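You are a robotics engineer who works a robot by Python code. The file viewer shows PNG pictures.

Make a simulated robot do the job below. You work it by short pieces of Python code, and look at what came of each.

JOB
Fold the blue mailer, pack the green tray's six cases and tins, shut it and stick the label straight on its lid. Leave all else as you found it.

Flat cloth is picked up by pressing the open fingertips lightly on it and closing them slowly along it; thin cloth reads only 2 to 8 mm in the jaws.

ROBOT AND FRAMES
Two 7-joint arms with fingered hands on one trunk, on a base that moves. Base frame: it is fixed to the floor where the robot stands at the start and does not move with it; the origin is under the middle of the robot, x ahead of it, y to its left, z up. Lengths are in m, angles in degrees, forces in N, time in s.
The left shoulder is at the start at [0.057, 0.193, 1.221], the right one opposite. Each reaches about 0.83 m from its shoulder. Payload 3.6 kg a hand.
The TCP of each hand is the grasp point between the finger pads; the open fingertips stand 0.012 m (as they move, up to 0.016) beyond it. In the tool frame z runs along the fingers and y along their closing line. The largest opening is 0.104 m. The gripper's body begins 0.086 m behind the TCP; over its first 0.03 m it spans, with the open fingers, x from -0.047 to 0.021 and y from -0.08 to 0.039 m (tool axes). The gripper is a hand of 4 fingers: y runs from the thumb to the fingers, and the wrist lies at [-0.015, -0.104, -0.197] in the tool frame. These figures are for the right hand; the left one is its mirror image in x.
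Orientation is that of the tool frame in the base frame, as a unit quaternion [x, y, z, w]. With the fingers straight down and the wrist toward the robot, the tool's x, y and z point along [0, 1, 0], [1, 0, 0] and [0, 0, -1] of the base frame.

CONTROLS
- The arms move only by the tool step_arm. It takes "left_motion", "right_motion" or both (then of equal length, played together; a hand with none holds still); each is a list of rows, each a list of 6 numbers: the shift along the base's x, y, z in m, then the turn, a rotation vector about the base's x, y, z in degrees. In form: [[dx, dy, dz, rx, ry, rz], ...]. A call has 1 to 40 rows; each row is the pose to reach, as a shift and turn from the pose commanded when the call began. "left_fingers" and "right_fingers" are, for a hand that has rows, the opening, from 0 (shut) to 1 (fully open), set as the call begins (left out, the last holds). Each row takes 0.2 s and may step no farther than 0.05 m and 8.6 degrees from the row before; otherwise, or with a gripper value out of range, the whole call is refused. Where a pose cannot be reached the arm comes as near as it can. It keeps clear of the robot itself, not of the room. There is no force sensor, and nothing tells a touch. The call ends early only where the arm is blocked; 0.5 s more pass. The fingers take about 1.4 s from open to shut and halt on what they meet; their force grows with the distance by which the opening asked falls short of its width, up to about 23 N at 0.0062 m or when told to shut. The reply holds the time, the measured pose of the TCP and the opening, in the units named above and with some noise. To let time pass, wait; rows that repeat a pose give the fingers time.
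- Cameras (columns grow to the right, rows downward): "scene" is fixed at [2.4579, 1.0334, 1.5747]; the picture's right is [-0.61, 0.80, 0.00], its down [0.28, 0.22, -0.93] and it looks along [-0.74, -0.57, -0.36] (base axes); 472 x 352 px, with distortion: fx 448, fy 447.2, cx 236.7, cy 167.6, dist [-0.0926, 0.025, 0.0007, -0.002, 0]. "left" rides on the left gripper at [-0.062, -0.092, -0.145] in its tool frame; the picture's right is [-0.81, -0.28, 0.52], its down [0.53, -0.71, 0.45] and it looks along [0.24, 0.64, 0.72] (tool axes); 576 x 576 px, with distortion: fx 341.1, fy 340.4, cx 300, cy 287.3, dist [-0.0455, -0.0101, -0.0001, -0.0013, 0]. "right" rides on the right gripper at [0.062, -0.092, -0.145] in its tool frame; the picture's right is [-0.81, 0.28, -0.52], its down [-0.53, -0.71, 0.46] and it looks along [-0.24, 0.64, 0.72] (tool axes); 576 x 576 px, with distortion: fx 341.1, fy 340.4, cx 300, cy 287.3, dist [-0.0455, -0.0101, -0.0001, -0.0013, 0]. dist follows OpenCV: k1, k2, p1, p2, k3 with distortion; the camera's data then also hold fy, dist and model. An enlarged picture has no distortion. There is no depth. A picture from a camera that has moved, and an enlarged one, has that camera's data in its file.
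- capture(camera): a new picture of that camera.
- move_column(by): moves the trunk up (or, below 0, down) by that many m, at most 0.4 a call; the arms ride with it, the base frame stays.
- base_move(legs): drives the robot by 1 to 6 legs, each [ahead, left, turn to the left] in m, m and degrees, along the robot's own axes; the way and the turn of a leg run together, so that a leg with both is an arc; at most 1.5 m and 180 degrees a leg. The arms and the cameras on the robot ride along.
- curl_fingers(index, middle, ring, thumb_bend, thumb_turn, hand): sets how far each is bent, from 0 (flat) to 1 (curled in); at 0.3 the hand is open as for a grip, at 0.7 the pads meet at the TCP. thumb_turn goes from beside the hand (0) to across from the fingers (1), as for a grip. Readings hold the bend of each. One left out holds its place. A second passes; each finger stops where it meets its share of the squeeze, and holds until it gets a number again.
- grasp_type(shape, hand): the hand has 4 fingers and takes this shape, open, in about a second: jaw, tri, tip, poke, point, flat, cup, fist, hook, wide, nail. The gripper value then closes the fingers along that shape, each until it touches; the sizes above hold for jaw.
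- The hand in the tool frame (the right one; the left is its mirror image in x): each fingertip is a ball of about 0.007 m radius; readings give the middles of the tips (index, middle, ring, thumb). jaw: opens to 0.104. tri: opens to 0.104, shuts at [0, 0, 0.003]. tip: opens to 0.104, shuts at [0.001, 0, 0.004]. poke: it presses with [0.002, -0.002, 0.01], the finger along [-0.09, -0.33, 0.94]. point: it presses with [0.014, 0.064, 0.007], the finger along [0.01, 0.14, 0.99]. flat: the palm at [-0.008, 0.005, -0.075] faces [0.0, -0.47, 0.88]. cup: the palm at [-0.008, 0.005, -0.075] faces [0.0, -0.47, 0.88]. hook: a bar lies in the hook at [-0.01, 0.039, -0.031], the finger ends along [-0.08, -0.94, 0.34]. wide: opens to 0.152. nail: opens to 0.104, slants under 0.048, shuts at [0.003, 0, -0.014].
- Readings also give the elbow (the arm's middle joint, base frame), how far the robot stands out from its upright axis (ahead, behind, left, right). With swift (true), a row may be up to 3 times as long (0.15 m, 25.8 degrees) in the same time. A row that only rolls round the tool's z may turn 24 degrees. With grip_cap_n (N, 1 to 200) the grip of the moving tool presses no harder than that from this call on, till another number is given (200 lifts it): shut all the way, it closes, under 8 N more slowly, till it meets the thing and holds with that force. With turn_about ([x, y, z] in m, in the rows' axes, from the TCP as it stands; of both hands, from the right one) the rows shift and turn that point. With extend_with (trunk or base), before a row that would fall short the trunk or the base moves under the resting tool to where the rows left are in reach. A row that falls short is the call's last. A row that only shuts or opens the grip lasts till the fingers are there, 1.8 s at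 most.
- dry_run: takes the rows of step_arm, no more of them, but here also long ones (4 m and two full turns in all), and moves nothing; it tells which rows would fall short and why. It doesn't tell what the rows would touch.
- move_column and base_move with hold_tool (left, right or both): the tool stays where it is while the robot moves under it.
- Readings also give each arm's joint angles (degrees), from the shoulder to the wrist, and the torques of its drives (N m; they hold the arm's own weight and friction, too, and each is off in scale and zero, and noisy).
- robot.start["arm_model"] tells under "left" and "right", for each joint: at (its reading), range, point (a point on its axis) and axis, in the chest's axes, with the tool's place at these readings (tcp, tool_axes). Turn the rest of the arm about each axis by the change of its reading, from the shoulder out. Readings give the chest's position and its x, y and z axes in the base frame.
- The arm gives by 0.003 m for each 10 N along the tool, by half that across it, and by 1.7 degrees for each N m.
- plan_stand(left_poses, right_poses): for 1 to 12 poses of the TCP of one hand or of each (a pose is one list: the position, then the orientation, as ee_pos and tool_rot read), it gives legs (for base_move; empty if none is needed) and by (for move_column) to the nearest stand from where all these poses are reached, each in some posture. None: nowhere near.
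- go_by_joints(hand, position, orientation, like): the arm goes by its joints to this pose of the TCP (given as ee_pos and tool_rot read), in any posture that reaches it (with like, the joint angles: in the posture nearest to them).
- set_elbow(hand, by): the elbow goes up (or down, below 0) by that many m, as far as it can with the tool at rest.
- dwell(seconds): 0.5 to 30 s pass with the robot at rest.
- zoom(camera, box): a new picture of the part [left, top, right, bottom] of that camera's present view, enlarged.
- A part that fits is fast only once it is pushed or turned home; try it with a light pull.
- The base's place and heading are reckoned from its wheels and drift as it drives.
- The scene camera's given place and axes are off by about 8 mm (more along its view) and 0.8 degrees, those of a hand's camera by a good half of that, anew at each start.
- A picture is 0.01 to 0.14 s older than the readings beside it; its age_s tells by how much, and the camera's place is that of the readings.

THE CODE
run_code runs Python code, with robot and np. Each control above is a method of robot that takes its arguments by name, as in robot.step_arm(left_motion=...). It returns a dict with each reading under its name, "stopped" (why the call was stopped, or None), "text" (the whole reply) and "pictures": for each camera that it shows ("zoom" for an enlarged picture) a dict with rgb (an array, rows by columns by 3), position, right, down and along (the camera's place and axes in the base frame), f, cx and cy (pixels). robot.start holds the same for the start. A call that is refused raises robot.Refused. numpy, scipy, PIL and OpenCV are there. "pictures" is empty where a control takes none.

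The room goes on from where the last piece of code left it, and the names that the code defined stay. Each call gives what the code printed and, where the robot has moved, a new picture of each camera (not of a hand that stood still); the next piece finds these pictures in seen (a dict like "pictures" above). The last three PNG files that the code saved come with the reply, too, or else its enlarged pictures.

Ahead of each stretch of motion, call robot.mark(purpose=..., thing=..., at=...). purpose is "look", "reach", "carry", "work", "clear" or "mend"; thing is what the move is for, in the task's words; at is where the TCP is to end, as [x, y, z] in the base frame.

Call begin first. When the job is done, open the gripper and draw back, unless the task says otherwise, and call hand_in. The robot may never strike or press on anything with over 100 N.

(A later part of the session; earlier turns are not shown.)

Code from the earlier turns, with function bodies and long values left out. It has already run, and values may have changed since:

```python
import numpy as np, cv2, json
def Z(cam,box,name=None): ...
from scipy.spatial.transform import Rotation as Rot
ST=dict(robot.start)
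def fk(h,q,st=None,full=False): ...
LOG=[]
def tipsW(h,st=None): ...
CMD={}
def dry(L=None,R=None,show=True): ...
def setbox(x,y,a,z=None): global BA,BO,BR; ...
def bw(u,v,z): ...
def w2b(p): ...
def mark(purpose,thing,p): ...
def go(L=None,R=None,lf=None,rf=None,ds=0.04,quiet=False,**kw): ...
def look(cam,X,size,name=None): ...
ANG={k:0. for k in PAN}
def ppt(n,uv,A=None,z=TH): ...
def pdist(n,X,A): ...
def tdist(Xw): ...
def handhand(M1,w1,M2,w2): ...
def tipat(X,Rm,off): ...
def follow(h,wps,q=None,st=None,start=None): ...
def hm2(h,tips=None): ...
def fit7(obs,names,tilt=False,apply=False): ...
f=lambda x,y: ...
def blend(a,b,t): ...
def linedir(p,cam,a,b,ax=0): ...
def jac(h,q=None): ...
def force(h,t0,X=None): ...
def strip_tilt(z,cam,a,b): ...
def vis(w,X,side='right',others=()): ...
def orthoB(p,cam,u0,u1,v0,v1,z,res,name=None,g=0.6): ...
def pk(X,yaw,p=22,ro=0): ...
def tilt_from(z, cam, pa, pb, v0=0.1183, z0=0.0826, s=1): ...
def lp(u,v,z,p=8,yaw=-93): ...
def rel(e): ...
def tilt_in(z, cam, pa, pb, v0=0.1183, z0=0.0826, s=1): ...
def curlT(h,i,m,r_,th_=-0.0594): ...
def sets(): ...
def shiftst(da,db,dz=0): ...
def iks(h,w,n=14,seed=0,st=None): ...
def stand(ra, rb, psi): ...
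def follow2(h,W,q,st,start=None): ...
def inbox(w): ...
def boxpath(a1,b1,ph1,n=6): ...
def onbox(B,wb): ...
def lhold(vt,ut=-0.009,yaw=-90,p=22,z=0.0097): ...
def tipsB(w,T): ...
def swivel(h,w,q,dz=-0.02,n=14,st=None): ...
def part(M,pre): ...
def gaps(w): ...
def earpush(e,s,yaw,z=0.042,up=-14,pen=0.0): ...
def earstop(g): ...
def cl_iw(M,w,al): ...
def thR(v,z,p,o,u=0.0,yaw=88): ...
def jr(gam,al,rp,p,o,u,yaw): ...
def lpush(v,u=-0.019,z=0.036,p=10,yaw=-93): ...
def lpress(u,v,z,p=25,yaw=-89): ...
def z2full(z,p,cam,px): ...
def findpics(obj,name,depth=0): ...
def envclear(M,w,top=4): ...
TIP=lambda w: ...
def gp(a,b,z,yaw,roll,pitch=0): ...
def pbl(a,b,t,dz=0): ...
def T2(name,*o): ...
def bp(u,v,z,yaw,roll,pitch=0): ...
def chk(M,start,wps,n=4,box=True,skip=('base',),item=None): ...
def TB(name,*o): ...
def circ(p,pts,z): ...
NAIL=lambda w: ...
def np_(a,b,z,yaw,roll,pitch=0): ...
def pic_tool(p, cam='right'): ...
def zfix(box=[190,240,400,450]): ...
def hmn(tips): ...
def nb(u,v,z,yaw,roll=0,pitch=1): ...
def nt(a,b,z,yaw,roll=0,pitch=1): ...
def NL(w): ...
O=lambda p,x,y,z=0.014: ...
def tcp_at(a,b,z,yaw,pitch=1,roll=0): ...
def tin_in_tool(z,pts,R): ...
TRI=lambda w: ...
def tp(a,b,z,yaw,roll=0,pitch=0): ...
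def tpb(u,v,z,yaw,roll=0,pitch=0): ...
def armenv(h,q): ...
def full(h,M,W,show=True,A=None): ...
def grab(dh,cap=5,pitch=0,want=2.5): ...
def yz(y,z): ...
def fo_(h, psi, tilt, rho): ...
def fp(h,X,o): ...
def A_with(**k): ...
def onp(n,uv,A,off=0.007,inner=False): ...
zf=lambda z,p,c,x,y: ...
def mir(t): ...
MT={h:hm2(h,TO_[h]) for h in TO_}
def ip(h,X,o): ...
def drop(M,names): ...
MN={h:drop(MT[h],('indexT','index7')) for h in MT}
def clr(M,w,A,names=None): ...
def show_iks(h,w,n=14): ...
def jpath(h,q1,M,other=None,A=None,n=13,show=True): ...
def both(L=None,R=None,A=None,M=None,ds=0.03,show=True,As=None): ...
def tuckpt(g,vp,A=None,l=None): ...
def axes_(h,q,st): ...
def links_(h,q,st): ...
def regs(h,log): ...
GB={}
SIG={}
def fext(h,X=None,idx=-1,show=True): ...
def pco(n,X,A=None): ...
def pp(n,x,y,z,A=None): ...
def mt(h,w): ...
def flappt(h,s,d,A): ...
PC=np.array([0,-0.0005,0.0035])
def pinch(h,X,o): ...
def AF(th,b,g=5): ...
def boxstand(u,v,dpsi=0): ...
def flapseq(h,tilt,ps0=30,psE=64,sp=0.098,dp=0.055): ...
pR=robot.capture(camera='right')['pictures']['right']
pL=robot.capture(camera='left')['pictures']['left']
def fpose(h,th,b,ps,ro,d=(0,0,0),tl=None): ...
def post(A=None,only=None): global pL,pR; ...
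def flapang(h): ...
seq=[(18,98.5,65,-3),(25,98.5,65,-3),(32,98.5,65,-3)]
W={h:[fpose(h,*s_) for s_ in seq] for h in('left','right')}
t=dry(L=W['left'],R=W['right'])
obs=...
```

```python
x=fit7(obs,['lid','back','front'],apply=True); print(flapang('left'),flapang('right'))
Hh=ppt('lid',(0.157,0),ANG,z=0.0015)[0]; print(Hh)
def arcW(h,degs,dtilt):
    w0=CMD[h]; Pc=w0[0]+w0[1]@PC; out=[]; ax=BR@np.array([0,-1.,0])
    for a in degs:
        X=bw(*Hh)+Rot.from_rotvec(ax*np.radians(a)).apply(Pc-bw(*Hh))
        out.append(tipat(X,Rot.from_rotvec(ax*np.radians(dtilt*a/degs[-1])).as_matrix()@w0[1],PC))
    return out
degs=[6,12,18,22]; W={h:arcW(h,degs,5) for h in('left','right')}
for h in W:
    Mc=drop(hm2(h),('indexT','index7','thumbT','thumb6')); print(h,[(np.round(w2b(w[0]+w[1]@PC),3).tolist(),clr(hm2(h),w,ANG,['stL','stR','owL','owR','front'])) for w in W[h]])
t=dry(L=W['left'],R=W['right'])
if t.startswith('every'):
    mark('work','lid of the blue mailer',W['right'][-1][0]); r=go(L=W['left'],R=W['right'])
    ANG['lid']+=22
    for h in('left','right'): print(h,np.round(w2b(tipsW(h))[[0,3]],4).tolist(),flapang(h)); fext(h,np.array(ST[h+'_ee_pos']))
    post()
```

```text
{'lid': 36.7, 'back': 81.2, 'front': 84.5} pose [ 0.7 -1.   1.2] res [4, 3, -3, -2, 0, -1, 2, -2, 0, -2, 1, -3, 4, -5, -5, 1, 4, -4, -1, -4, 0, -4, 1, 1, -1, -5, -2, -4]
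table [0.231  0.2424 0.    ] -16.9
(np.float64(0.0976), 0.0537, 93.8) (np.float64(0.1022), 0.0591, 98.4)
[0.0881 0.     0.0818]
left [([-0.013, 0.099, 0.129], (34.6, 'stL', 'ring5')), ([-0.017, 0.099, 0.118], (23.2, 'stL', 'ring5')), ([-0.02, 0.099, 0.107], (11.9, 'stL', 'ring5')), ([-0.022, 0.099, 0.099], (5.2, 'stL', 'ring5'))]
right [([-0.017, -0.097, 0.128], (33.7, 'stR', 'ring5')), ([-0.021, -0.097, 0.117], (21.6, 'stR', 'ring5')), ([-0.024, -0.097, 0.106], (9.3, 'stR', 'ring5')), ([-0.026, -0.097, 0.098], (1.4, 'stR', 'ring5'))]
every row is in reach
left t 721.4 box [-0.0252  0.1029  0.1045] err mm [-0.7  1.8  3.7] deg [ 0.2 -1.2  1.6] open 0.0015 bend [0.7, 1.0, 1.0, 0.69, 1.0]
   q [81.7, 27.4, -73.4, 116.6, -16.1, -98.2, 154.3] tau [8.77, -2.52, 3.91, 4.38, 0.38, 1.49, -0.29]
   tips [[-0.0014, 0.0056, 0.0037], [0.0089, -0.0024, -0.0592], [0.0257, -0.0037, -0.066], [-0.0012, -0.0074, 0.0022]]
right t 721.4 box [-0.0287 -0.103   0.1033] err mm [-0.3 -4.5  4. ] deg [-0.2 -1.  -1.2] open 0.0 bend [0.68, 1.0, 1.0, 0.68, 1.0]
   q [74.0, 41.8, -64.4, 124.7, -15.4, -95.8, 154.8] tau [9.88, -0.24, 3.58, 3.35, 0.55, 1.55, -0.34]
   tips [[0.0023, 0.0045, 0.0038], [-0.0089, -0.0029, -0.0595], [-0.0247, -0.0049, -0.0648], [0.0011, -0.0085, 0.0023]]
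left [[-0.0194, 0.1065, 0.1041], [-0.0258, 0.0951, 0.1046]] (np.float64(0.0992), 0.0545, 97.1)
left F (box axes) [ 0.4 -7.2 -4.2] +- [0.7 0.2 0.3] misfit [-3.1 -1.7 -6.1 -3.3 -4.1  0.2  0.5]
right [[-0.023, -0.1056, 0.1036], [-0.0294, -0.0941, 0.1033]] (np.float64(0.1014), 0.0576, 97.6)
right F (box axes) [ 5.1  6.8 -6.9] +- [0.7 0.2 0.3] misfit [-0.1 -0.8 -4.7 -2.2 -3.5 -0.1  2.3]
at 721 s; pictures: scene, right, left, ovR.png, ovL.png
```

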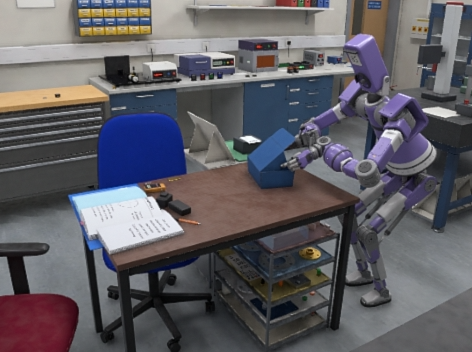

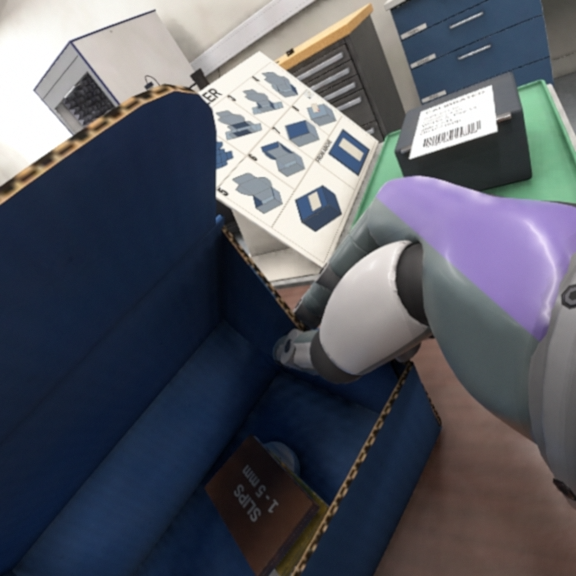

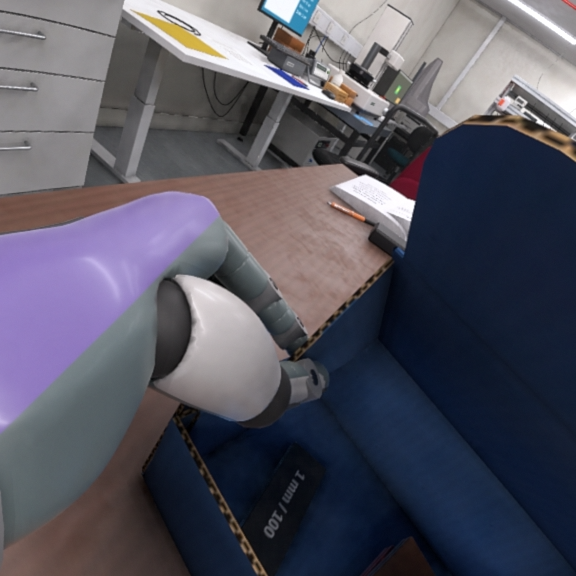

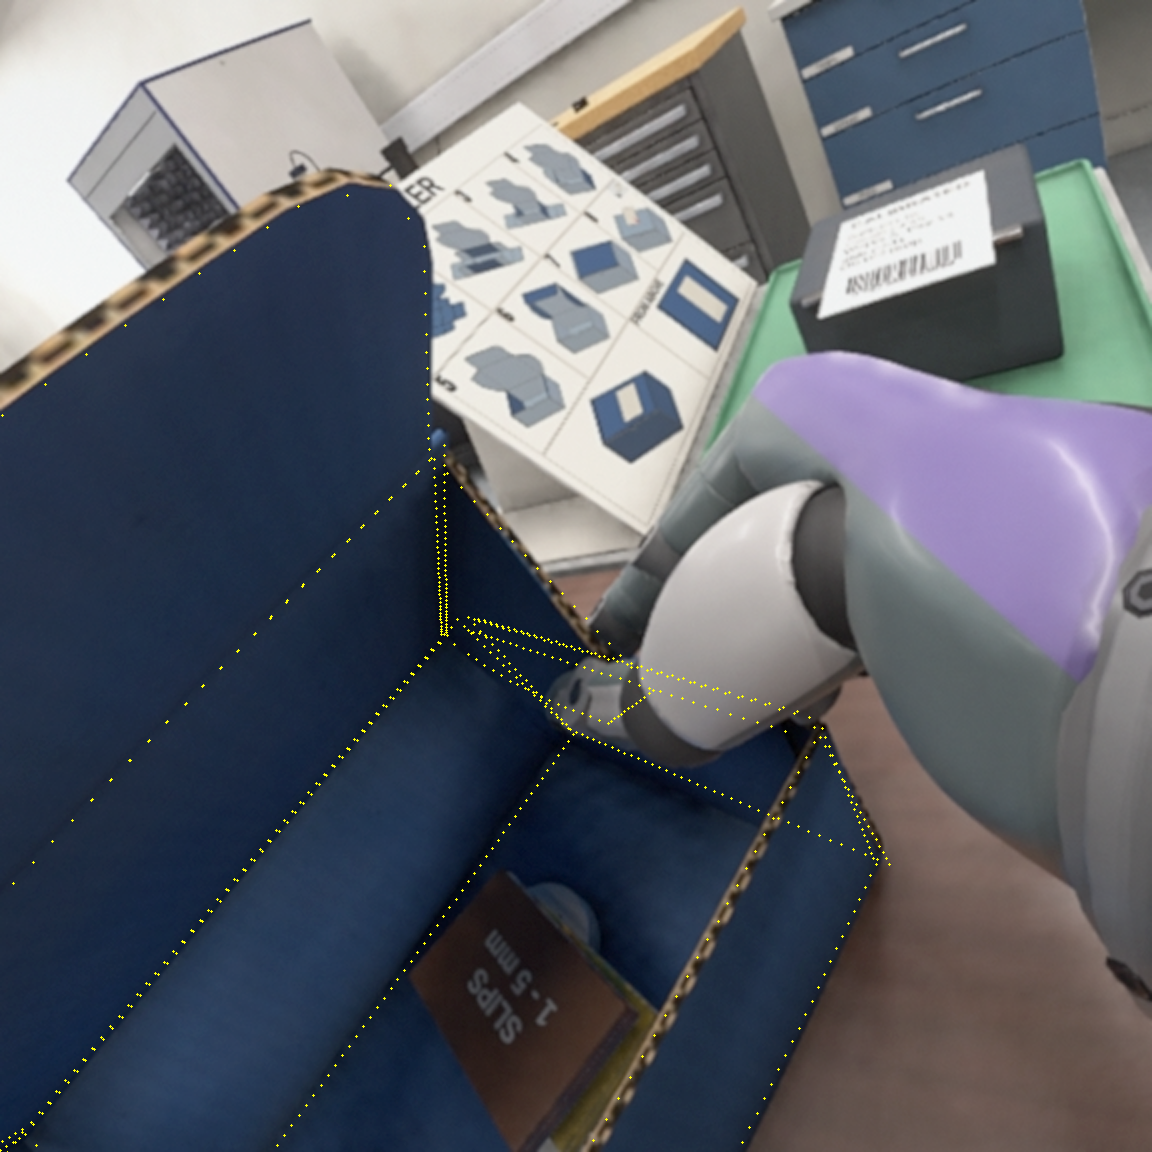

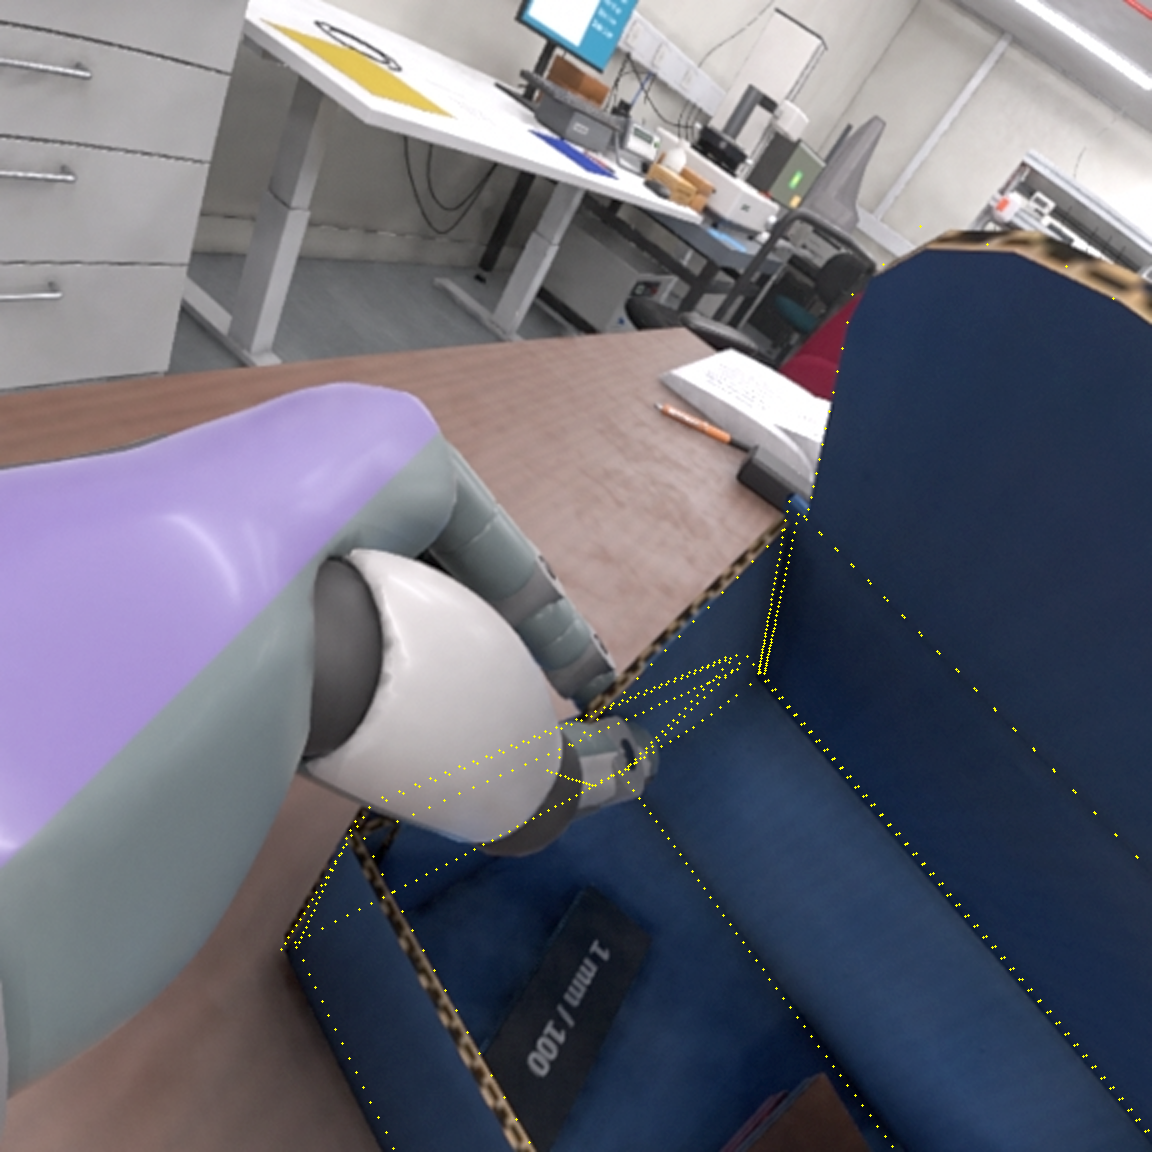

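```python
ANG['dfL']=ANG['dfR']=89
SH={h:fk(h,np.array(ST[h+'_joint angles']),None,full=True)[2][1] for h in('left','right')}; print({h:np.round(w2b(SH[h]),3) for h in SH})
def wristd(h,w): return float(np.linalg.norm(w[0]+w[1]@np.array([-0.015 if h=='right' else 0.015,-0.104,-0.197])-SH[h]))
TO_={'right':np.array(TIP(0.104)),'left':mir(TIP(0.104))}
for h in TO_: TO_[h][0]=[0,0.058,0.002]; MT[h]=hm2(h,TO_[h]); MN[h]=drop(MT[h],('indexT','index7'))
res=[]
As=[AF(42,89,0),AF(52,89,0),AF(57,89,100)]
for vs in (0.05,0.075):
  Xs=onp('back',(0.0757+0.066,vs),ANG)
  for psi in (-15,0,15,30):
    for tl in (25,40,55,70):
        for rho in (-60,-45,-30,-15,0,20,45):
            w=ip('left',Xs,(psi,tl,rho)); c=min(clr(MN['left'],w,A,['back','lid','tuck','dfL','owL','stL']) for A in As[:2])
            td=(tdist(MT['left'][1]@w[1].T+w[0])-MT['left'][2]).min()*1000; fy=float((BR@[1,0,0])@w[1][:,1])
            if c[0]>1 and td>10: res.append((round(wristd('left',w),3),vs,psi,tl,rho,c,int(td),round(fy,2)))
for r_ in sorted(res)[:24]: print(r_)
```

```text
{'left': array([-0.534,  0.227,  0.331]), 'right': array([-0.518, -0.158,  0.331])}
at 721 s; pictures: none, as the robot has not moved
```

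```python
M2=drop(MT['left'],('indexT','index7','index6','index5')); Mi=drop(MT['left'],[n for n in MT['left'][0] if n not in('index6','index5')])
res=[]
for vs in (0.06,0.085):
  Xs=onp('back',(0.0757+0.066,vs),ANG)
  for psi in (-15,0,10,20):
    for tl in (20,35,50,65,80):
        for rho in (-60,-45,-30,-15,0,20,45):
            w=ip('left',Xs,(psi,tl,rho)); c=min(clr(M2,w,A,['back','lid','tuck','dfL','owL','stL']) for A in As[:2]); ci=clr(Mi,w,As[0],['back','lid','owL'])[0]
            td=(tdist(MT['left'][1]@w[1].T+w[0])-MT['left'][2]).min()*1000; fy=float((BR@[1,0,0])@w[1][:,1])
            if c[0]>1 and td>10 and ci>-6: res.append((round(wristd('left',w),3),vs,psi,tl,rho,c,ci,int(td),round(fy,2)))
print(len(res))
for r_ in sorted(res)[:24]: print(r_)
```

```text
2
(0.577, 0.085, -15, 80, 45, (2.4, 'owL', 'middle5'), 0.0, 42, 0.5)
(0.6, 0.085, -15, 65, 45, (1.3, 'back', 'middle4'), 1.2, 22, 0.52)
at 721 s; pictures: none, as the robot has not moved
```

```python
for h in('left','right'):
    Xr,T_,E=regs(h,LOG); print(h); last=None
    for i,l in enumerate(E):
        res=np.array([T_[i,j]-Xr[j][i]@GB[h][j] for j in range(7)])
        ax,pt,Rs=links_(h,np.array(l[h+'_joint angles']),l); X=np.array(l[h+'_ee_pos']); Rm=Rot.from_quat(l[h+'_tool_rot']).as_matrix()
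        J=np.array([np.cross(ax[j],X-pt[j]) for j in range(7)])/np.array(SIG[h])[:,None]
        F=np.linalg.lstsq(J,res/SIG[h],rcond=None)[0]
        key=str(l[h+'_bend'])
        if np.linalg.norm(F)>9 and key!=last and l['time']<600: print(' ',l['time'],'Ftool',np.round(Rm.T@F).astype(int),l[h+'_bend'],np.round(np.array(l[h+'_fingertips'])[[0,1,3]]*1000).astype(int).tolist()); last=key
```

```text
left
  158.0 Ftool [-3 -5 13] [0.0, 0.0, 0.0, 0.7, 0.0] [[-11, 100, -28], [12, 109, -23], [-40, 56, -48]]
  318.3 Ftool [ 0 -4 11] [0.59, 0.58, 0.6, 0.59, 1.0] [[-6, 22, 3], [11, 24, 2], [0, -18, 1]]
  369.9 Ftool [ 0  0 13] [0.68, 0.7, 0.7, 0.67, 1.0] [[-6, 10, 3], [10, 8, 2], [0, -11, 2]]
  372.4 Ftool [ 1  2 28] [0.67, 0.69, 0.7, 0.67, 1.0] [[-5, 11, 4], [10, 9, 4], [-1, -10, 2]]
  374.4 Ftool [0 0 9] [0.68, 0.69, 0.7, 0.67, 1.0] [[-5, 11, 4], [11, 9, 3], [-1, -8, 3]]
  376.8 Ftool [ 0  1 10] [0.68, 0.7, 0.7, 0.67, 1.0] [[-5, 11, 4], [11, 9, 3], [-1, -8, 3]]
  377.9 Ftool [-1  1  9] [0.68, 0.69, 0.7, 0.67, 1.0] [[-5, 11, 4], [11, 9, 3], [-1, -8, 3]]
  383.2 Ftool [-7 -4 34] [0.69, 0.69, 0.7, 0.67, 1.0] [[-6, 10, 3], [12, 9, 4], [-2, -10, 2]]
  384.8 Ftool [-7 -4 31] [0.69, 0.7, 0.7, 0.67, 1.0] [[-6, 10, 3], [11, 8, 2], [-2, -10, 2]]
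  387.6 Ftool [-6 -3 30] [0.69, 0.69, 0.7, 0.67, 1.0] [[-6, 10, 3], [11, 8, 2], [-2, -10, 2]]
  397.8 Ftool [ 0 -2 10] [0.67, 0.7, 0.68, 0.68, 1.0] [[-6, 10, 4], [11, 9, 2], [0, -10, 2]]
  399.1 Ftool [-1 -6 23] [0.69, 0.7, 0.68, 0.68, 1.0] [[-6, 10, 4], [11, 8, 2], [0, -10, 2]]
  400.2 Ftool [  0 -10  37] [0.67, 0.7, 0.68, 0.68, 1.0] [[-6, 10, 4], [11, 8, 2], [0, -10, 2]]
  401.2 Ftool [-2 -5 33] [0.66, 0.72, 0.68, 0.68, 1.0] [[-6, 11, 4], [11, 4, 1], [0, -10, 2]]
  401.9 Ftool [-2 -1 32] [0.68, 0.72, 0.68, 0.68, 1.0] [[-6, 10, 5], [10, 4, 0], [0, -10, 2]]
  404.1 Ftool [-1  3 32] [0.67, 0.71, 0.68, 0.68, 1.0] [[-6, 11, 4], [11, 5, 0], [0, -10, 2]]
  409.0 Ftool [-1  0 30] [0.68, 0.72, 0.68, 0.68, 1.0] [[-6, 10, 4], [12, 6, -1], [0, -10, 2]]
  415.2 Ftool [ 0 -8 13] [0.7, 0.68, 0.7, 0.67, 1.0] [[-6, 9, 3], [12, 10, 4], [-1, -8, 2]]
  416.3 Ftool [  3 -17  25] [0.66, 0.66, 0.69, 0.66, 1.0] [[-6, 12, 5], [11, 12, 4], [-1, -6, 1]]
  417.0 Ftool [  3 -17  25] [0.65, 0.66, 0.68, 0.65, 1.0] [[-6, 13, 5], [11, 13, 4], [-2, -7, 0]]
  467.7 Ftool [ 2 -4 12] [0.0, 0.0, 0.31, 0.15, 1.0] [[-12, 98, -28], [11, 106, -21], [-1, -49, 3]]
  469.0 Ftool [ 1 -3 14] [0.0, 0.0, 0.64, 0.1, 1.0] [[-12, 98, -28], [11, 106, -21], [0, -50, 3]]
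  470.5 Ftool [ 1 -2 15] [0.0, 0.0, 0.7, 0.09, 1.0] [[-12, 98, -28], [11, 106, -21], [0, -50, 3]]
  476.4 Ftool [ 1 -1 17] [0.35, 0.27, 0.7, 0.38, 0.98] [[-10, 49, 6], [13, 62, 7], [-2, -51, 2]]
  477.4 Ftool [ 1 -1 17] [0.38, 0.31, 0.7, 0.38, 0.98] [[-10, 46, 7], [13, 56, 9], [-2, -51, 2]]
  478.5 Ftool [ 1 -2 17] [0.63, 0.58, 0.7, 0.4, 0.99] [[-7, 13, 5], [10, 20, 7], [-2, -51, 2]]
  481.5 Ftool [ 2 -1 18] [0.65, 0.6, 0.7, 0.41, 0.98] [[-6, 11, 5], [11, 19, 5], [-1, -51, 2]]
  487.2 Ftool [ 1 -1 18] [0.55, 0.56, 0.51, 0.4, 0.98] [[-9, 25, 6], [11, 24, 4], [-2, -50, 3]]
  492.9 Ftool [ 3  1 20] [0.68, 0.69, 0.68, 0.67, 1.0] [[-6, 10, 4], [11, 9, 3], [-1, -8, 2]]
  494.0 Ftool [ 4 -1 21] [0.68, 0.69, 0.68, 0.66, 1.0] [[-6, 10, 4], [11, 9, 3], [-1, -9, 2]]
  495.7 Ftool [ 5 -4 22] [0.68, 0.69, 0.68, 0.68, 1.0] [[-6, 10, 4], [11, 9, 3], [0, -9, 3]]
  497.5 Ftool [ 5 -4 22] [0.68, 0.69, 0.68, 0.69, 1.0] [[-6, 10, 4], [11, 9, 3], [0, -9, 3]]
  498.4 Ftool [ 6 -4 21] [0.68, 0.69, 0.68, 0.65, 1.0] [[-6, 10, 4], [11, 9, 3], [0, -11, 2]]
  500.5 Ftool [ 0  8 22] [0.68, 0.69, 0.68, 0.67, 1.0] [[-6, 10, 4], [11, 9, 3], [1, -12, 3]]
  503.2 Ftool [ 0 -4 17] [0.68, 0.69, 0.68, 0.66, 1.0] [[-6, 10, 4], [11, 9, 3], [0, -6, 2]]
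  505.0 Ftool [ 2 -8 22] [0.68, 0.69, 0.68, 0.68, 1.0] [[-6, 10, 4], [11, 9, 3], [0, -11, 2]]
  505.8 Ftool [ 1 -7 20] [0.68, 0.69, 0.68, 0.67, 1.0] [[-6, 10, 4], [11, 9, 3], [0, -11, 2]]
  508.8 Ftool [ 1 -5 19] [0.68, 0.69, 0.68, 0.68, 1.0] [[-6, 10, 4], [11, 9, 3], [0, -10, 3]]
  511.0 Ftool [-3 -3 19] [0.68, 0.69, 0.68, 0.67, 1.0] [[-6, 10, 4], [11, 9, 3], [1, -11, 3]]
  527.0 Ftool [  1 -10  19] [0.64, 0.63, 0.64, 0.64, 1.0] [[-7, 16, 4], [11, 16, 3], [0, -16, 4]]
  528.8 Ftool [  0 -19  32] [0.63, 0.62, 0.64, 0.64, 1.0] [[-6, 16, 5], [11, 18, 4], [0, -16, 4]]
  530.0 Ftool [  0 -20  32] [0.65, 0.64, 0.64, 0.64, 1.0] [[-6, 14, 4], [11, 15, 4], [0, -16, 4]]
  530.8 Ftool [  1 -26  38] [0.64, 0.64, 0.64, 0.64, 1.0] [[-6, 15, 4], [11, 16, 4], [0, -16, 4]]
  532.2 Ftool [  3 -26  41] [0.65, 0.63, 0.64, 0.64, 1.0] [[-5, 14, 3], [11, 16, 5], [0, -16, 4]]
  589.7 Ftool [-1 -5 10] [0.67, 0.65, 0.68, 0.8, 1.0] [[-6, 12, 4], [11, 14, 2], [-1, 1, -4]]
right
  68.2 Ftool [ 1  0 12] [0.3, 0.3, 0.3, 0.38, 0.97] [[6, 59, 4], [-11, 59, 4], [1, -56, 1]]
  145.7 Ftool [ 3 -6 15] [0.57, 0.58, 0.57, 0.74, 0.07] [[7, 24, 3], [-11, 24, 2], [90, 16, -59]]
  149.4 Ftool [-1 -6 13] [0.56, 0.58, 0.57, 0.78, 0.14] [[6, 25, 4], [-11, 24, 2], [90, 15, -60]]
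  151.2 Ftool [-1 -5 12] [0.55, 0.58, 0.57, 0.77, 0.08] [[8, 26, 4], [-11, 25, 2], [95, 12, -63]]
  153.1 Ftool [ 0 -4 12] [0.56, 0.57, 0.57, 0.77, 0.09] [[9, 26, 3], [-11, 25, 2], [95, 14, -66]]
  154.9 Ftool [ 0 -3 13] [0.57, 0.57, 0.57, 0.39, 0.07] [[8, 26, 2], [-11, 26, 2], [93, 13, -61]]
  158.0 Ftool [ 1 -4 10] [0.57, 0.57, 0.57, 0.36, 0.06] [[8, 26, 2], [-11, 26, 2], [95, 11, -62]]
  161.1 Ftool [ 0 -3 11] [0.57, 0.57, 0.57, 0.78, 0.11] [[8, 26, 2], [-11, 26, 2], [93, 14, -62]]
  163.0 Ftool [ 0 -4 10] [0.57, 0.57, 0.57, 0.77, 0.09] [[8, 26, 2], [-11, 26, 2], [95, 12, -63]]
  185.0 Ftool [ 0 -3 10] [0.57, 0.56, 0.57, 0.77, 0.09] [[8, 25, 0], [-12, 27, 1], [95, 12, -63]]
  192.3 Ftool [ 0 -2 10] [0.58, 0.57, 0.57, 0.77, 0.09] [[7, 25, 1], [-12, 26, 1], [95, 12, -63]]
  194.9 Ftool [ 0 -3 10] [0.57, 0.56, 0.57, 0.77, 0.09] [[8, 27, 1], [-11, 26, 1], [95, 12, -63]]
  197.4 Ftool [ 0 -2 10] [0.58, 0.56, 0.57, 0.77, 0.09] [[6, 26, 1], [-11, 26, 1], [95, 12, -63]]
  225.2 Ftool [ 1 12 11] [0.14, 0.0, 0.0, 0.0, 0.97] [[9, 80, -9], [-11, 107, -21], [2, -80, -11]]
  233.6 Ftool [ 0 13 21] [0.14, 0.0, 0.0, 0.15, 0.89] [[9, 80, -9], [-11, 107, -21], [18, -77, -7]]
  335.7 Ftool [2 3 9] [0.3, 1.0, 1.0, 0.98, 0.87] [[13, 61, 0], [-10, -8, -59], [18, 30, -27]]
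  337.0 Ftool [ 1  7 20] [0.31, 1.0, 1.0, 0.98, 0.87] [[14, 60, 2], [-10, -8, -59], [18, 30, -27]]
  342.3 Ftool [ 2  7 18] [0.14, 0.16, 0.13, 0.0, 1.0] [[7, 83, -14], [-11, 83, -13], [-1, -83, -16]]
  357.2 Ftool [ 2  1 10] [0.18, 0.16, 0.13, 0.33, 1.0] [[7, 76, -6], [-11, 82, -14], [-12, -53, 2]]
  358.4 Ftool [5 0 8] [0.16, 0.16, 0.13, 0.33, 1.0] [[7, 77, -6], [-11, 82, -14], [-4, -53, 3]]
  366.0 Ftool [ 1  5 13] [0.3, 1.0, 1.0, 0.98, 0.88] [[12, 58, 3], [-10, -6, -58], [17, 31, -26]]
  388.9 Ftool [ 2 -2 10] [0.7, 0.93, 0.95, 1.0, 1.0] [[2, 1, 3], [-9, -3, -47], [6, -4, -41]]
  405.6 Ftool [ 0 -8 13] [0.67, 0.93, 0.95, 1.0, 1.0] [[1, 6, 4], [-9, -3, -47], [6, -4, -41]]
  410.1 Ftool [ 7 -1  9] [0.71, 0.93, 0.95, 1.0, 1.0] [[2, -1, 3], [-9, -3, -47], [6, -4, -41]]
  510.1 Ftool [-8  0 13] [0.63, 0.62, 0.61, 0.62, 1.0] [[7, 18, 3], [-11, 19, 3], [2, -12, 1]]
  511.0 Ftool [-8 -8 20] [0.62, 0.62, 0.61, 0.63, 1.0] [[7, 18, 4], [-11, 19, 3], [3, -10, 0]]
  530.0 Ftool [0 0 9] [0.7, 0.7, 0.7, 0.64, 1.0] [[6, 8, 4], [-12, 9, 3], [0, -13, 2]]
at 721 s; pictures: none, as the robot has not moved
```

```python
TS=np.array([[-0.006,0.059,0.003],[0.011,0.059,0.004],[0.028,0.06,0],[-0.093,0.013,-0.061]]); MS=hm2('left',TS)
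MS2=drop(MS,[f_+k for f_ in('index','middle','ring') for k in('T','7')])
for vs in (0.07,0.085):
  for o in [(0,12,0),(-8,12,0),(5,15,10),(0,20,10),(-8,18,15),(0,8,10)]:
    Xs=onp('back',(0.0757+0.068,vs),ANG); w=tipat(bw(*Xs),fo_('left',*o),TS[0])
    c=[clr(MS2,w,A,['back','lid','tuck','dfL','owL','stL']) for A in As[:2]]; td=(tdist(MS[1]@w[1].T+w[0])-MS[2]).min()*1000
    q,e_,a=follow('left',[(bw(-0.08,0.22,0.14),blend(CMD['left'][1],w[1],0.6)),w])[-1]
    print(vs,o,c,int(td),round(wristd('left',w),3),np.round(q).astype(int).tolist(),round(e_,1),armenv('left',q)[0],[round(float(pdist('back',w2b(w[0]+w[1]@t_)[None],ANG)[0]-0.007),4) for t_ in TS[:3]])
def tkpose(th,g,pitch,yaw=18,l=0.058,v=0.055,d=(0,0,0)):
    A=AF(th,89,g); X=pp('tuck',0.3065+l,v,0.0015,A)+np.array(d); return tipat(bw(*X),fo_('right',90-yaw,pitch,90),PC)
Mc=drop(mt('right',0.003),('indexT','index7','thumbT','thumb6'))
for th in (42,49):
    sq=[(0,90-th-27),(20,90-th-42),(35,3),(52,8)]; W_=[tkpose(th,g,p_) for g,p_ in sq]; fo=follow('right',[(bw(-0.12,-0.09,0.16),blend(CMD['right'][1],W_[0][1],0.4))]+W_)[1:]
    for (g,p_),w,(q,e_,a) in zip(sq,W_,fo): print(th,g,p_,np.round(w2b(w[0]),3),clr(Mc,w,AF(th,89,g)),int((tdist(Mc[1]@w[1].T+w[0])-Mc[2]).min()*1000),armenv('right',q),np.round(q).astype(int).tolist(),round(e_,1))
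```

```text
0.07 (0, 12, 0) [(-1.7, 'back', 'index3'), (-1.7, 'back', 'index3')] 27 0.526 [88, 35, -74, 70, -13, 21, 155] 0.0 28 [0.0, 0.0026, 0.006]
0.07 (-8, 12, 0) [(2.6, 'back', 'index3'), (2.6, 'back', 'index3')] 27 0.555 [93, 32, -80, 57, -9, 36, 153] 0.0 28 [0.0, 0.0029, 0.0073]
0.07 (5, 15, 10) [(-6.2, 'dfL', 'thumb6'), (-5.6, 'back', 'index4')] 16 0.524 [76, 31, -56, 71, -33, 20, 155] 0.0 11 [0.0, 0.0051, 0.0106]
0.07 (0, 20, 10) [(-5.3, 'lid', 'thumb6'), (-2.0, 'back', 'index4')] 30 0.532 [87, 34, -70, 68, -22, 24, 149] 0.0 29 [-0.0, 0.0054, 0.0114]
0.07 (-8, 18, 15) [(1.8, 'back', 'index3'), (1.8, 'back', 'index3')] 14 0.575 [84, 24, -54, 47, -33, 49, 144] 0.0 9 [0.0, 0.0073, 0.0159]
0.07 (0, 8, 10) [(-1.2, 'back', 'index4'), (-1.2, 'back', 'index4')] -8 0.553 [75, 25, -47, 59, -31, 36, 149] 0.0 -13 [0.0, 0.0055, 0.0118]
0.085 (0, 12, 0) [(1.8, 'back', 'index5'), (1.8, 'back', 'index5')] 27 0.528 [88, 36, -73, 69, -13, 23, 156] 0.0 28 [0.0, 0.0026, 0.006]
0.085 (-8, 12, 0) [(5.6, 'back', 'index6'), (5.6, 'back', 'index6')] 27 0.557 [93, 33, -79, 57, -9, 38, 154] 0.0 28 [0.0, 0.0029, 0.0073]
0.085 (5, 15, 10) [(-1.4, 'back', 'index5'), (-1.4, 'back', 'index5')] 16 0.525 [76, 32, -54, 70, -33, 22, 155] 0.0 11 [0.0, 0.0051, 0.0106]
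0.085 (0, 20, 10) [(0.8, 'back', 'index5'), (0.8, 'back', 'index5')] 30 0.533 [86, 35, -69, 67, -22, 26, 149] 0.0 29 [-0.0, 0.0054, 0.0114]
0.085 (-8, 18, 15) [(4.7, 'back', 'index6'), (4.7, 'back', 'index6')] 14 0.577 [84, 24, -53, 45, -33, 51, 144] 0.0 9 [0.0, 0.0073, 0.0159]
0.085 (0, 8, 10) [(1.9, 'back', 'index5'), (1.9, 'back', 'index5')] -8 0.554 [75, 26, -47, 58, -31, 38, 150] 0.0 -13 [0.0, 0.0055, 0.0118]
42 0 21 [-0.054  0.054  0.238] (4.2, 'tuck', 'middle6') 158 (152, 'table', 'arm9') [104, 38, -95, 129, -40, -78, 97] 0.0
42 20 6 [-0.066  0.054  0.221] (2.8, 'tuck', 'ring6') 85 (80, 'table', 'arm9') [98, 35, -101, 120, -66, -82, 107] 0.0
42 35 3 [-0.072  0.054  0.207] (2.5, 'tuck', 'ring6') 61 (55, 'table', 'arm9') [96, 34, -103, 117, -72, -85, 110] 0.0
42 52 8 [-0.073  0.054  0.19 ] (5.4, 'tuck', 'ring6') 64 (59, 'table', 'arm9') [95, 35, -103, 119, -68, -83, 108] 0.0
49 0 14 [-0.072  0.054  0.219] (3.6, 'tuck', 'ring6') 115 (110, 'table', 'arm9') [96, 37, -96, 126, -56, -79, 100] 0.0
49 20 -1 [-0.082  0.054  0.201] (2.7, 'tuck', 'ring6') 43 (38, 'table', 'arm9') [91, 34, -101, 114, -79, -85, 111] 0.0
49 35 3 [-0.086  0.054  0.187] (2.5, 'tuck', 'ring6') 46 (41, 'table', 'arm9') [90, 34, -101, 116, -76, -84, 110] 0.0
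49 52 8 [-0.085  0.054  0.17 ] (7.2, 'tuck', 'ring6') 50 (44, 'table', 'arm9') [90, 35, -101, 118, -72, -83, 108] 0.0
at 721 s; pictures: none, as the robot has not moved
```

```python
def sh(w,d): return (w[0]+BR@np.array(d,float),w[1])
oS=(-4,14,-3); RS=fo_('left',*oS); Xs=onp('back',(0.0757+0.068,0.08),ANG); wS=tipat(bw(*Xs),RS,TS[0]); print(np.round(w2b(wS[0]),3))
wl0,wr0=CMD['left'],CMD['right']
REL={h:[sh(CMD[h],(0,0.002*s_,0.003)),sh(CMD[h],(-0.001,0.003*s_,0.004)),sh(CMD[h],(-0.015,0.003*s_,0.011)),sh(CMD[h],(-0.04,0.006*s_,0.022))] for h,s_ in(('left',1),('right',-1))}
for h in REL: print([clr(mt(h,0.02),w,ANG) for w in REL[h]])
wT=tkpose(47,0,17,yaw=14); wTs=sh(wT,(-0.055,-0.012,0.02))
wSs=sh(wS,(0.012,0.115,0.03))
WL=[REL['left'][-1],(bw(-0.075,0.17,0.135),blend(wl0[1],RS,0.35)),(bw(-0.02,0.215,0.115),blend(wl0[1],RS,0.7)),wSs]
WR=[REL['right'][-1],(bw(-0.115,-0.085,0.16),blend(wr0[1],wT[1],0.25)),(bw(-0.14,-0.02,0.215),blend(wr0[1],wT[1],0.65)),wTs]
MM={h:mt(h,0.03) for h in REL}
both(WL,WR,M=MM,ds=0.035); dry(L=WL,R=WR)
```

```text
[0.036 0.088 0.065]
[(-0.0, 'dfL', 'indexT'), (1.0, 'dfL', 'indexT'), (0.9, 'dfL', 'indexT'), (8.8, 'dfL', 'indexT')]
[(-2.2, 'dfR', 'indexT'), (-1.2, 'dfR', 'indexT'), (-1.3, 'dfR', 'indexT'), (10.5, 'dfR', 'indexT')]
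0 [('l', (5.0, 'dfL', 'indexT'), None, 87, 118, 93, 0.0), ('r', (3.3, 'dfR', 'indexT'), None, 132, 123, 92, 0.0)] (51, 'wrist', 'wrist')
1 [('l', (8.0, 'dfL', 'indexT'), None, 89, 133, 102, 0.0), ('r', (11.9, 'dfR', 'indexT'), None, 148, 141, 103, 0.0)] (57, 'wrist', 'wrist')
2 [('l', (19.2, 'dfL', 'indexT'), None, 100, 143, 106, 0.0), ('r', (26.3, 'dfR', 'indexT'), None, 153, 161, 118, 0.0)] (76, 'wrist', 'wrist')
3 [('l', (29.7, 'dfL', 'thumbT'), None, 116, 152, 108, 0.0), ('r', (45.1, 'dfR', 'indexT'), None, 159, 181, 133, 0.0)] (107, 'wrist', 'wrist')
4 [('l', (36.9, 'dfL', 'thumbT'), None, 131, 163, 110, 0.0), ('r', (41.5, 'tuck', 'index6'), None, 161, 196, 143, 5.4)] (130, 'wrist', 'cam')
5 [('l', (46.1, 'owL', 'thumbT'), None, 142, 177, 111, 0.0), ('r', (31.1, 'tuck', 'index6'), None, 161, 203, 151, 6.2)] (147, 'wrist', 'cam')
6 [('l', (55.3, 'owL', 'thumbT'), None, 144, 192, 113, 0.0), ('r', (25.2, 'tuck', 'index6'), None, 160, 209, 158, 7.0)] (166, 'wrist', 'cam')
7 [('l', (58.0, 'owL', 'thumbT'), None, 137, 198, 107, 0.0), ('r', (24.2, 'tuck', 'index7'), None, 160, 214, 166, 7.9)] (187, 'wrist', 'cam')
8 [('l', (63.7, 'owL', 'thumbT'), None, 129, 207, 102, 0.0), ('r', (28.2, 'tuck', 'index7'), None, 160, 216, 174, 8.9)] (200, 'thumb6', 'thumb6')
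9 [('l', (71.0, 'owL', 'thumbT'), None, 121, 217, 97, 0.0), ('r', (33.7, 'tuck', 'indexT'), None, 159, 215, 180, 10.3)] (211, 'thumb6', 'thumbT')
10 [('l', (79.4, 'owL', 'thumbT'), None, 113, 224, 92, 0.0), ('r', (32.4, 'tuck', 'indexT'), None, 160, 209, 177, 6.1)] (219, 'thumb6', 'thumbT')
11 [('l', (82.9, 'owL', 'thumbT'), None, 104, 229, 86, 0.0), ('r', (32.6, 'tuck', 'indexT'), None, 162, 203, 174, 2.1)] (224, 'thumb6', 'thumbT')
12 [('l', (80.0, 'owL', 'thumbT'), None, 94, 229, 79, 0.0), ('r', (34.1, 'tuck', 'indexT'), None, 163, 197, 171, 0.0)] (226, 'thumb6', 'thumbT')
13 [('l', (77.4, 'owL', 'thumbT'), None, 84, 232, 73, 0.0), ('r', (36.2, 'tuck', 'indexT'), None, 163, 189, 169, 0.0)] (231, 'thumb6', 'thumbT')
14 [('l', (71.3, 'owL', 'indexT'), None, 73, 238, 67, 0.0), ('r', (32.1, 'tuck', 'thumbT'), None, 164, 181, 169, 0.0)] (237, 'thumb6', 'thumbT')
{'left': [104, 43, -93, 56, 2, 43, 155], 'right': [91, 36, -90, 140, -53, -87, 84]}
right hand would fall short: row 3 (row 3: joint 4 at its end (1 is at the shoulder); short by 0.027 m and 11.0 degrees; another posture of the arm reaches the last pose; with extend_with the robot looks for a place from which the rows are in reach)
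at 721 s; pictures: scene
```

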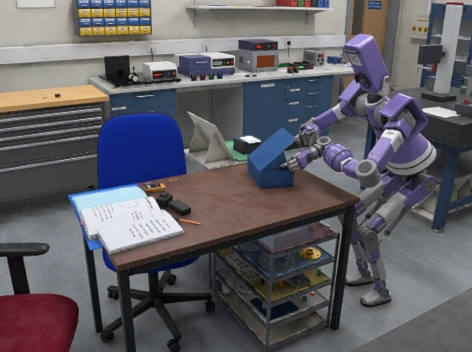

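```python
wT=tkpose(47,0,15,yaw=14); wTs=sh(wT,(-0.042,-0.01,0.012))
WR=[REL['right'][-1],(bw(-0.105,-0.10,0.135),blend(wr0[1],wT[1],0.4)),(bw(-0.132,-0.055,0.175),blend(wr0[1],wT[1],0.8)),(bw(-0.13,0.0,0.218),wT[1]),wTs]
WL=[REL['left'][-1],(bw(-0.075,0.17,0.135),blend(wl0[1],RS,0.35)),(bw(-0.02,0.215,0.115),blend(wl0[1],RS,0.7)),(bw(0.02,0.215,0.10),blend(wl0[1],RS,0.9)),wSs]
MM={h:mt(h,0.035) for h in REL}
both(WL,WR,M=MM,ds=0.035); dry(L=WL,R=WR)
```

```text
0 [('l', (7.0, 'dfL', 'indexT'), None, 87, 116, 92, 0.0), ('r', (5.6, 'dfR', 'indexT'), None, 132, 123, 92, 0.0)] (51, 'wrist', 'wrist')
1 [('l', (9.2, 'dfL', 'indexT'), None, 88, 130, 100, 0.0), ('r', (13.0, 'dfR', 'indexT'), None, 148, 141, 103, 0.0)] (57, 'wrist', 'wrist')
2 [('l', (16.6, 'dfL', 'indexT'), None, 94, 140, 106, 0.0), ('r', (18.1, 'dfR', 'indexT'), None, 141, 155, 108, 0.0)] (69, 'wrist', 'wrist')
3 [('l', (27.2, 'dfL', 'indexT'), None, 108, 147, 107, 0.0), ('r', (24.5, 'dfR', 'indexT'), None, 135, 168, 112, 0.0)] (101, 'wrist', 'wrist')
4 [('l', (33.3, 'dfL', 'thumbT'), None, 122, 156, 109, 0.0), ('r', (31.7, 'dfR', 'indexT'), None, 131, 180, 112, 0.0)] (125, 'wrist', 'cam')
5 [('l', (40.5, 'dfL', 'thumbT'), None, 135, 167, 110, 0.0), ('r', (35.7, 'front', 'thumbT'), None, 127, 192, 111, 0.0)] (149, 'wrist', 'cam')
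6 [('l', (47.5, 'owL', 'thumbT'), None, 144, 180, 112, 0.0), ('r', (40.0, 'front', 'thumbT'), None, 125, 201, 111, 0.0)] (177, 'wrist', 'cam')
7 [('l', (55.0, 'owL', 'thumbT'), None, 143, 193, 112, 0.0), ('r', (42.3, 'tuck', 'index6'), None, 125, 206, 115, 0.0)] (198, 'wrist', 'cam')
8 [('l', (57.0, 'owL', 'thumbT'), None, 137, 197, 108, 0.0), ('r', (36.1, 'tuck', 'index6'), None, 125, 211, 120, 0.0)] (217, 'thumb6', 'thumb6')
9 [('l', (61.7, 'owL', 'thumbT'), None, 130, 205, 103, 0.0), ('r', (32.1, 'tuck', 'index6'), None, 127, 214, 123, 0.0)] (225, 'thumb6', 'thumb6')
10 [('l', (67.8, 'owL', 'thumbT'), None, 124, 214, 98, 0.0), ('r', (31.3, 'tuck', 'index6'), None, 129, 218, 127, 0.0)] (235, 'thumb6', 'thumbT')
11 [('l', (75.1, 'owL', 'thumbT'), None, 117, 221, 94, 0.0), ('r', (32.4, 'tuck', 'index7'), None, 131, 220, 132, 0.0)] (244, 'thumb6', 'thumbT')
12 [('l', (83.1, 'owL', 'thumbT'), None, 110, 229, 89, 0.0), ('r', (28.5, 'tuck', 'index7'), None, 134, 218, 139, 0.0)] (245, 'thumb6', 'thumbT')
13 [('l', (83.9, 'owL', 'thumbT'), None, 100, 231, 83, 0.0), ('r', (26.5, 'tuck', 'indexT'), None, 138, 212, 143, 0.0)] (242, 'thumb6', 'thumbT')
14 [('l', (84.6, 'owL', 'thumbT'), None, 91, 235, 77, 0.0), ('r', (30.1, 'tuck', 'indexT'), None, 143, 204, 148, 0.0)] (242, 'thumb6', 'thumbT')
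15 [('l', (83.0, 'owL', 'thumbT'), None, 81, 239, 71, 0.0), ('r', (26.7, 'tuck', 'indexT'), None, 142, 188, 147, 0.0)] (233, 'thumb6', 'thumbT')
16 [('l', (71.1, 'owL', 'indexT'), None, 73, 238, 67, 0.0), ('r', (22.3, 'tuck', 'thumbT'), None, 143, 173, 149, 0.0)] (223, 'thumb6', 'thumbT')
{'left': [104, 43, -93, 56, 2, 43, 155], 'right': [91, 36, -92, 135, -56, -86, 88]}
every row is in reach
at 721 s; pictures: scene
```

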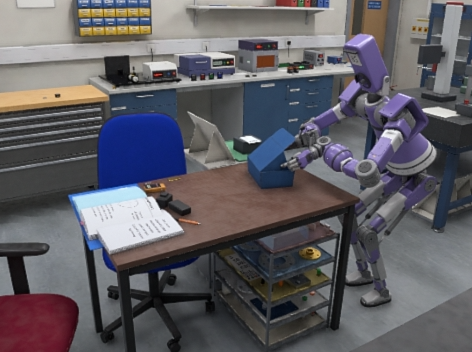

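```python
REL={h:[sh(CMD[h],(0,0.002*s_,0.004)),sh(CMD[h],(0,0.004*s_,0.005)),sh(CMD[h],(-0.002,0.005*s_,0.006)),sh(CMD[h],(-0.016,0.005*s_,0.012)),sh(CMD[h],(-0.04,0.006*s_,0.022))] for h,s_ in(('left',1),('right',-1))}
mark('clear','dust flaps of the blue mailer',REL['right'][-1][0]); r=go(L=REL['left'],R=REL['right'],lf=0.34,rf=0.34)
post()
```

```text
left t 722.9 box [-0.0656  0.1054  0.1228] err mm [-1.1 -1.7 -0. ] deg [-0.   0.  -0.1] open 0.0356 bend [0.55, 0.94, 0.95, 0.57, 1.0]
   q [72.2, 26.9, -64.2, 127.0, -20.9, -101.7, 143.4] tau [9.74, -0.25, 4.46, 3.62, -1.1, 0.35, 0.05]
   tips [[0.0, 0.0251, 0.0045], [0.0093, -0.0036, -0.0481], [0.0253, -0.0074, -0.0561], [0.0003, -0.0247, 0.0035]]
right t 722.9 box [-0.0653 -0.1057  0.1234] err mm [ 3.1 -1.2  2.1] deg [ 0.   0.1 -0.1] open 0.0374 bend [0.55, 0.94, 0.95, 0.56, 1.0]
   q [65.7, 41.7, -55.6, 134.7, -17.4, -100.2, 146.6] tau [11.27, 2.65, 4.67, 3.73, -1.14, 0.42, 0.03]
   tips [[0.0005, 0.0258, 0.0038], [-0.0091, -0.0043, -0.048], [-0.0249, -0.0071, -0.0557], [-0.0001, -0.0262, 0.0028]]
at 723 s; pictures: scene, right, left, ovR.png, ovL.png
```

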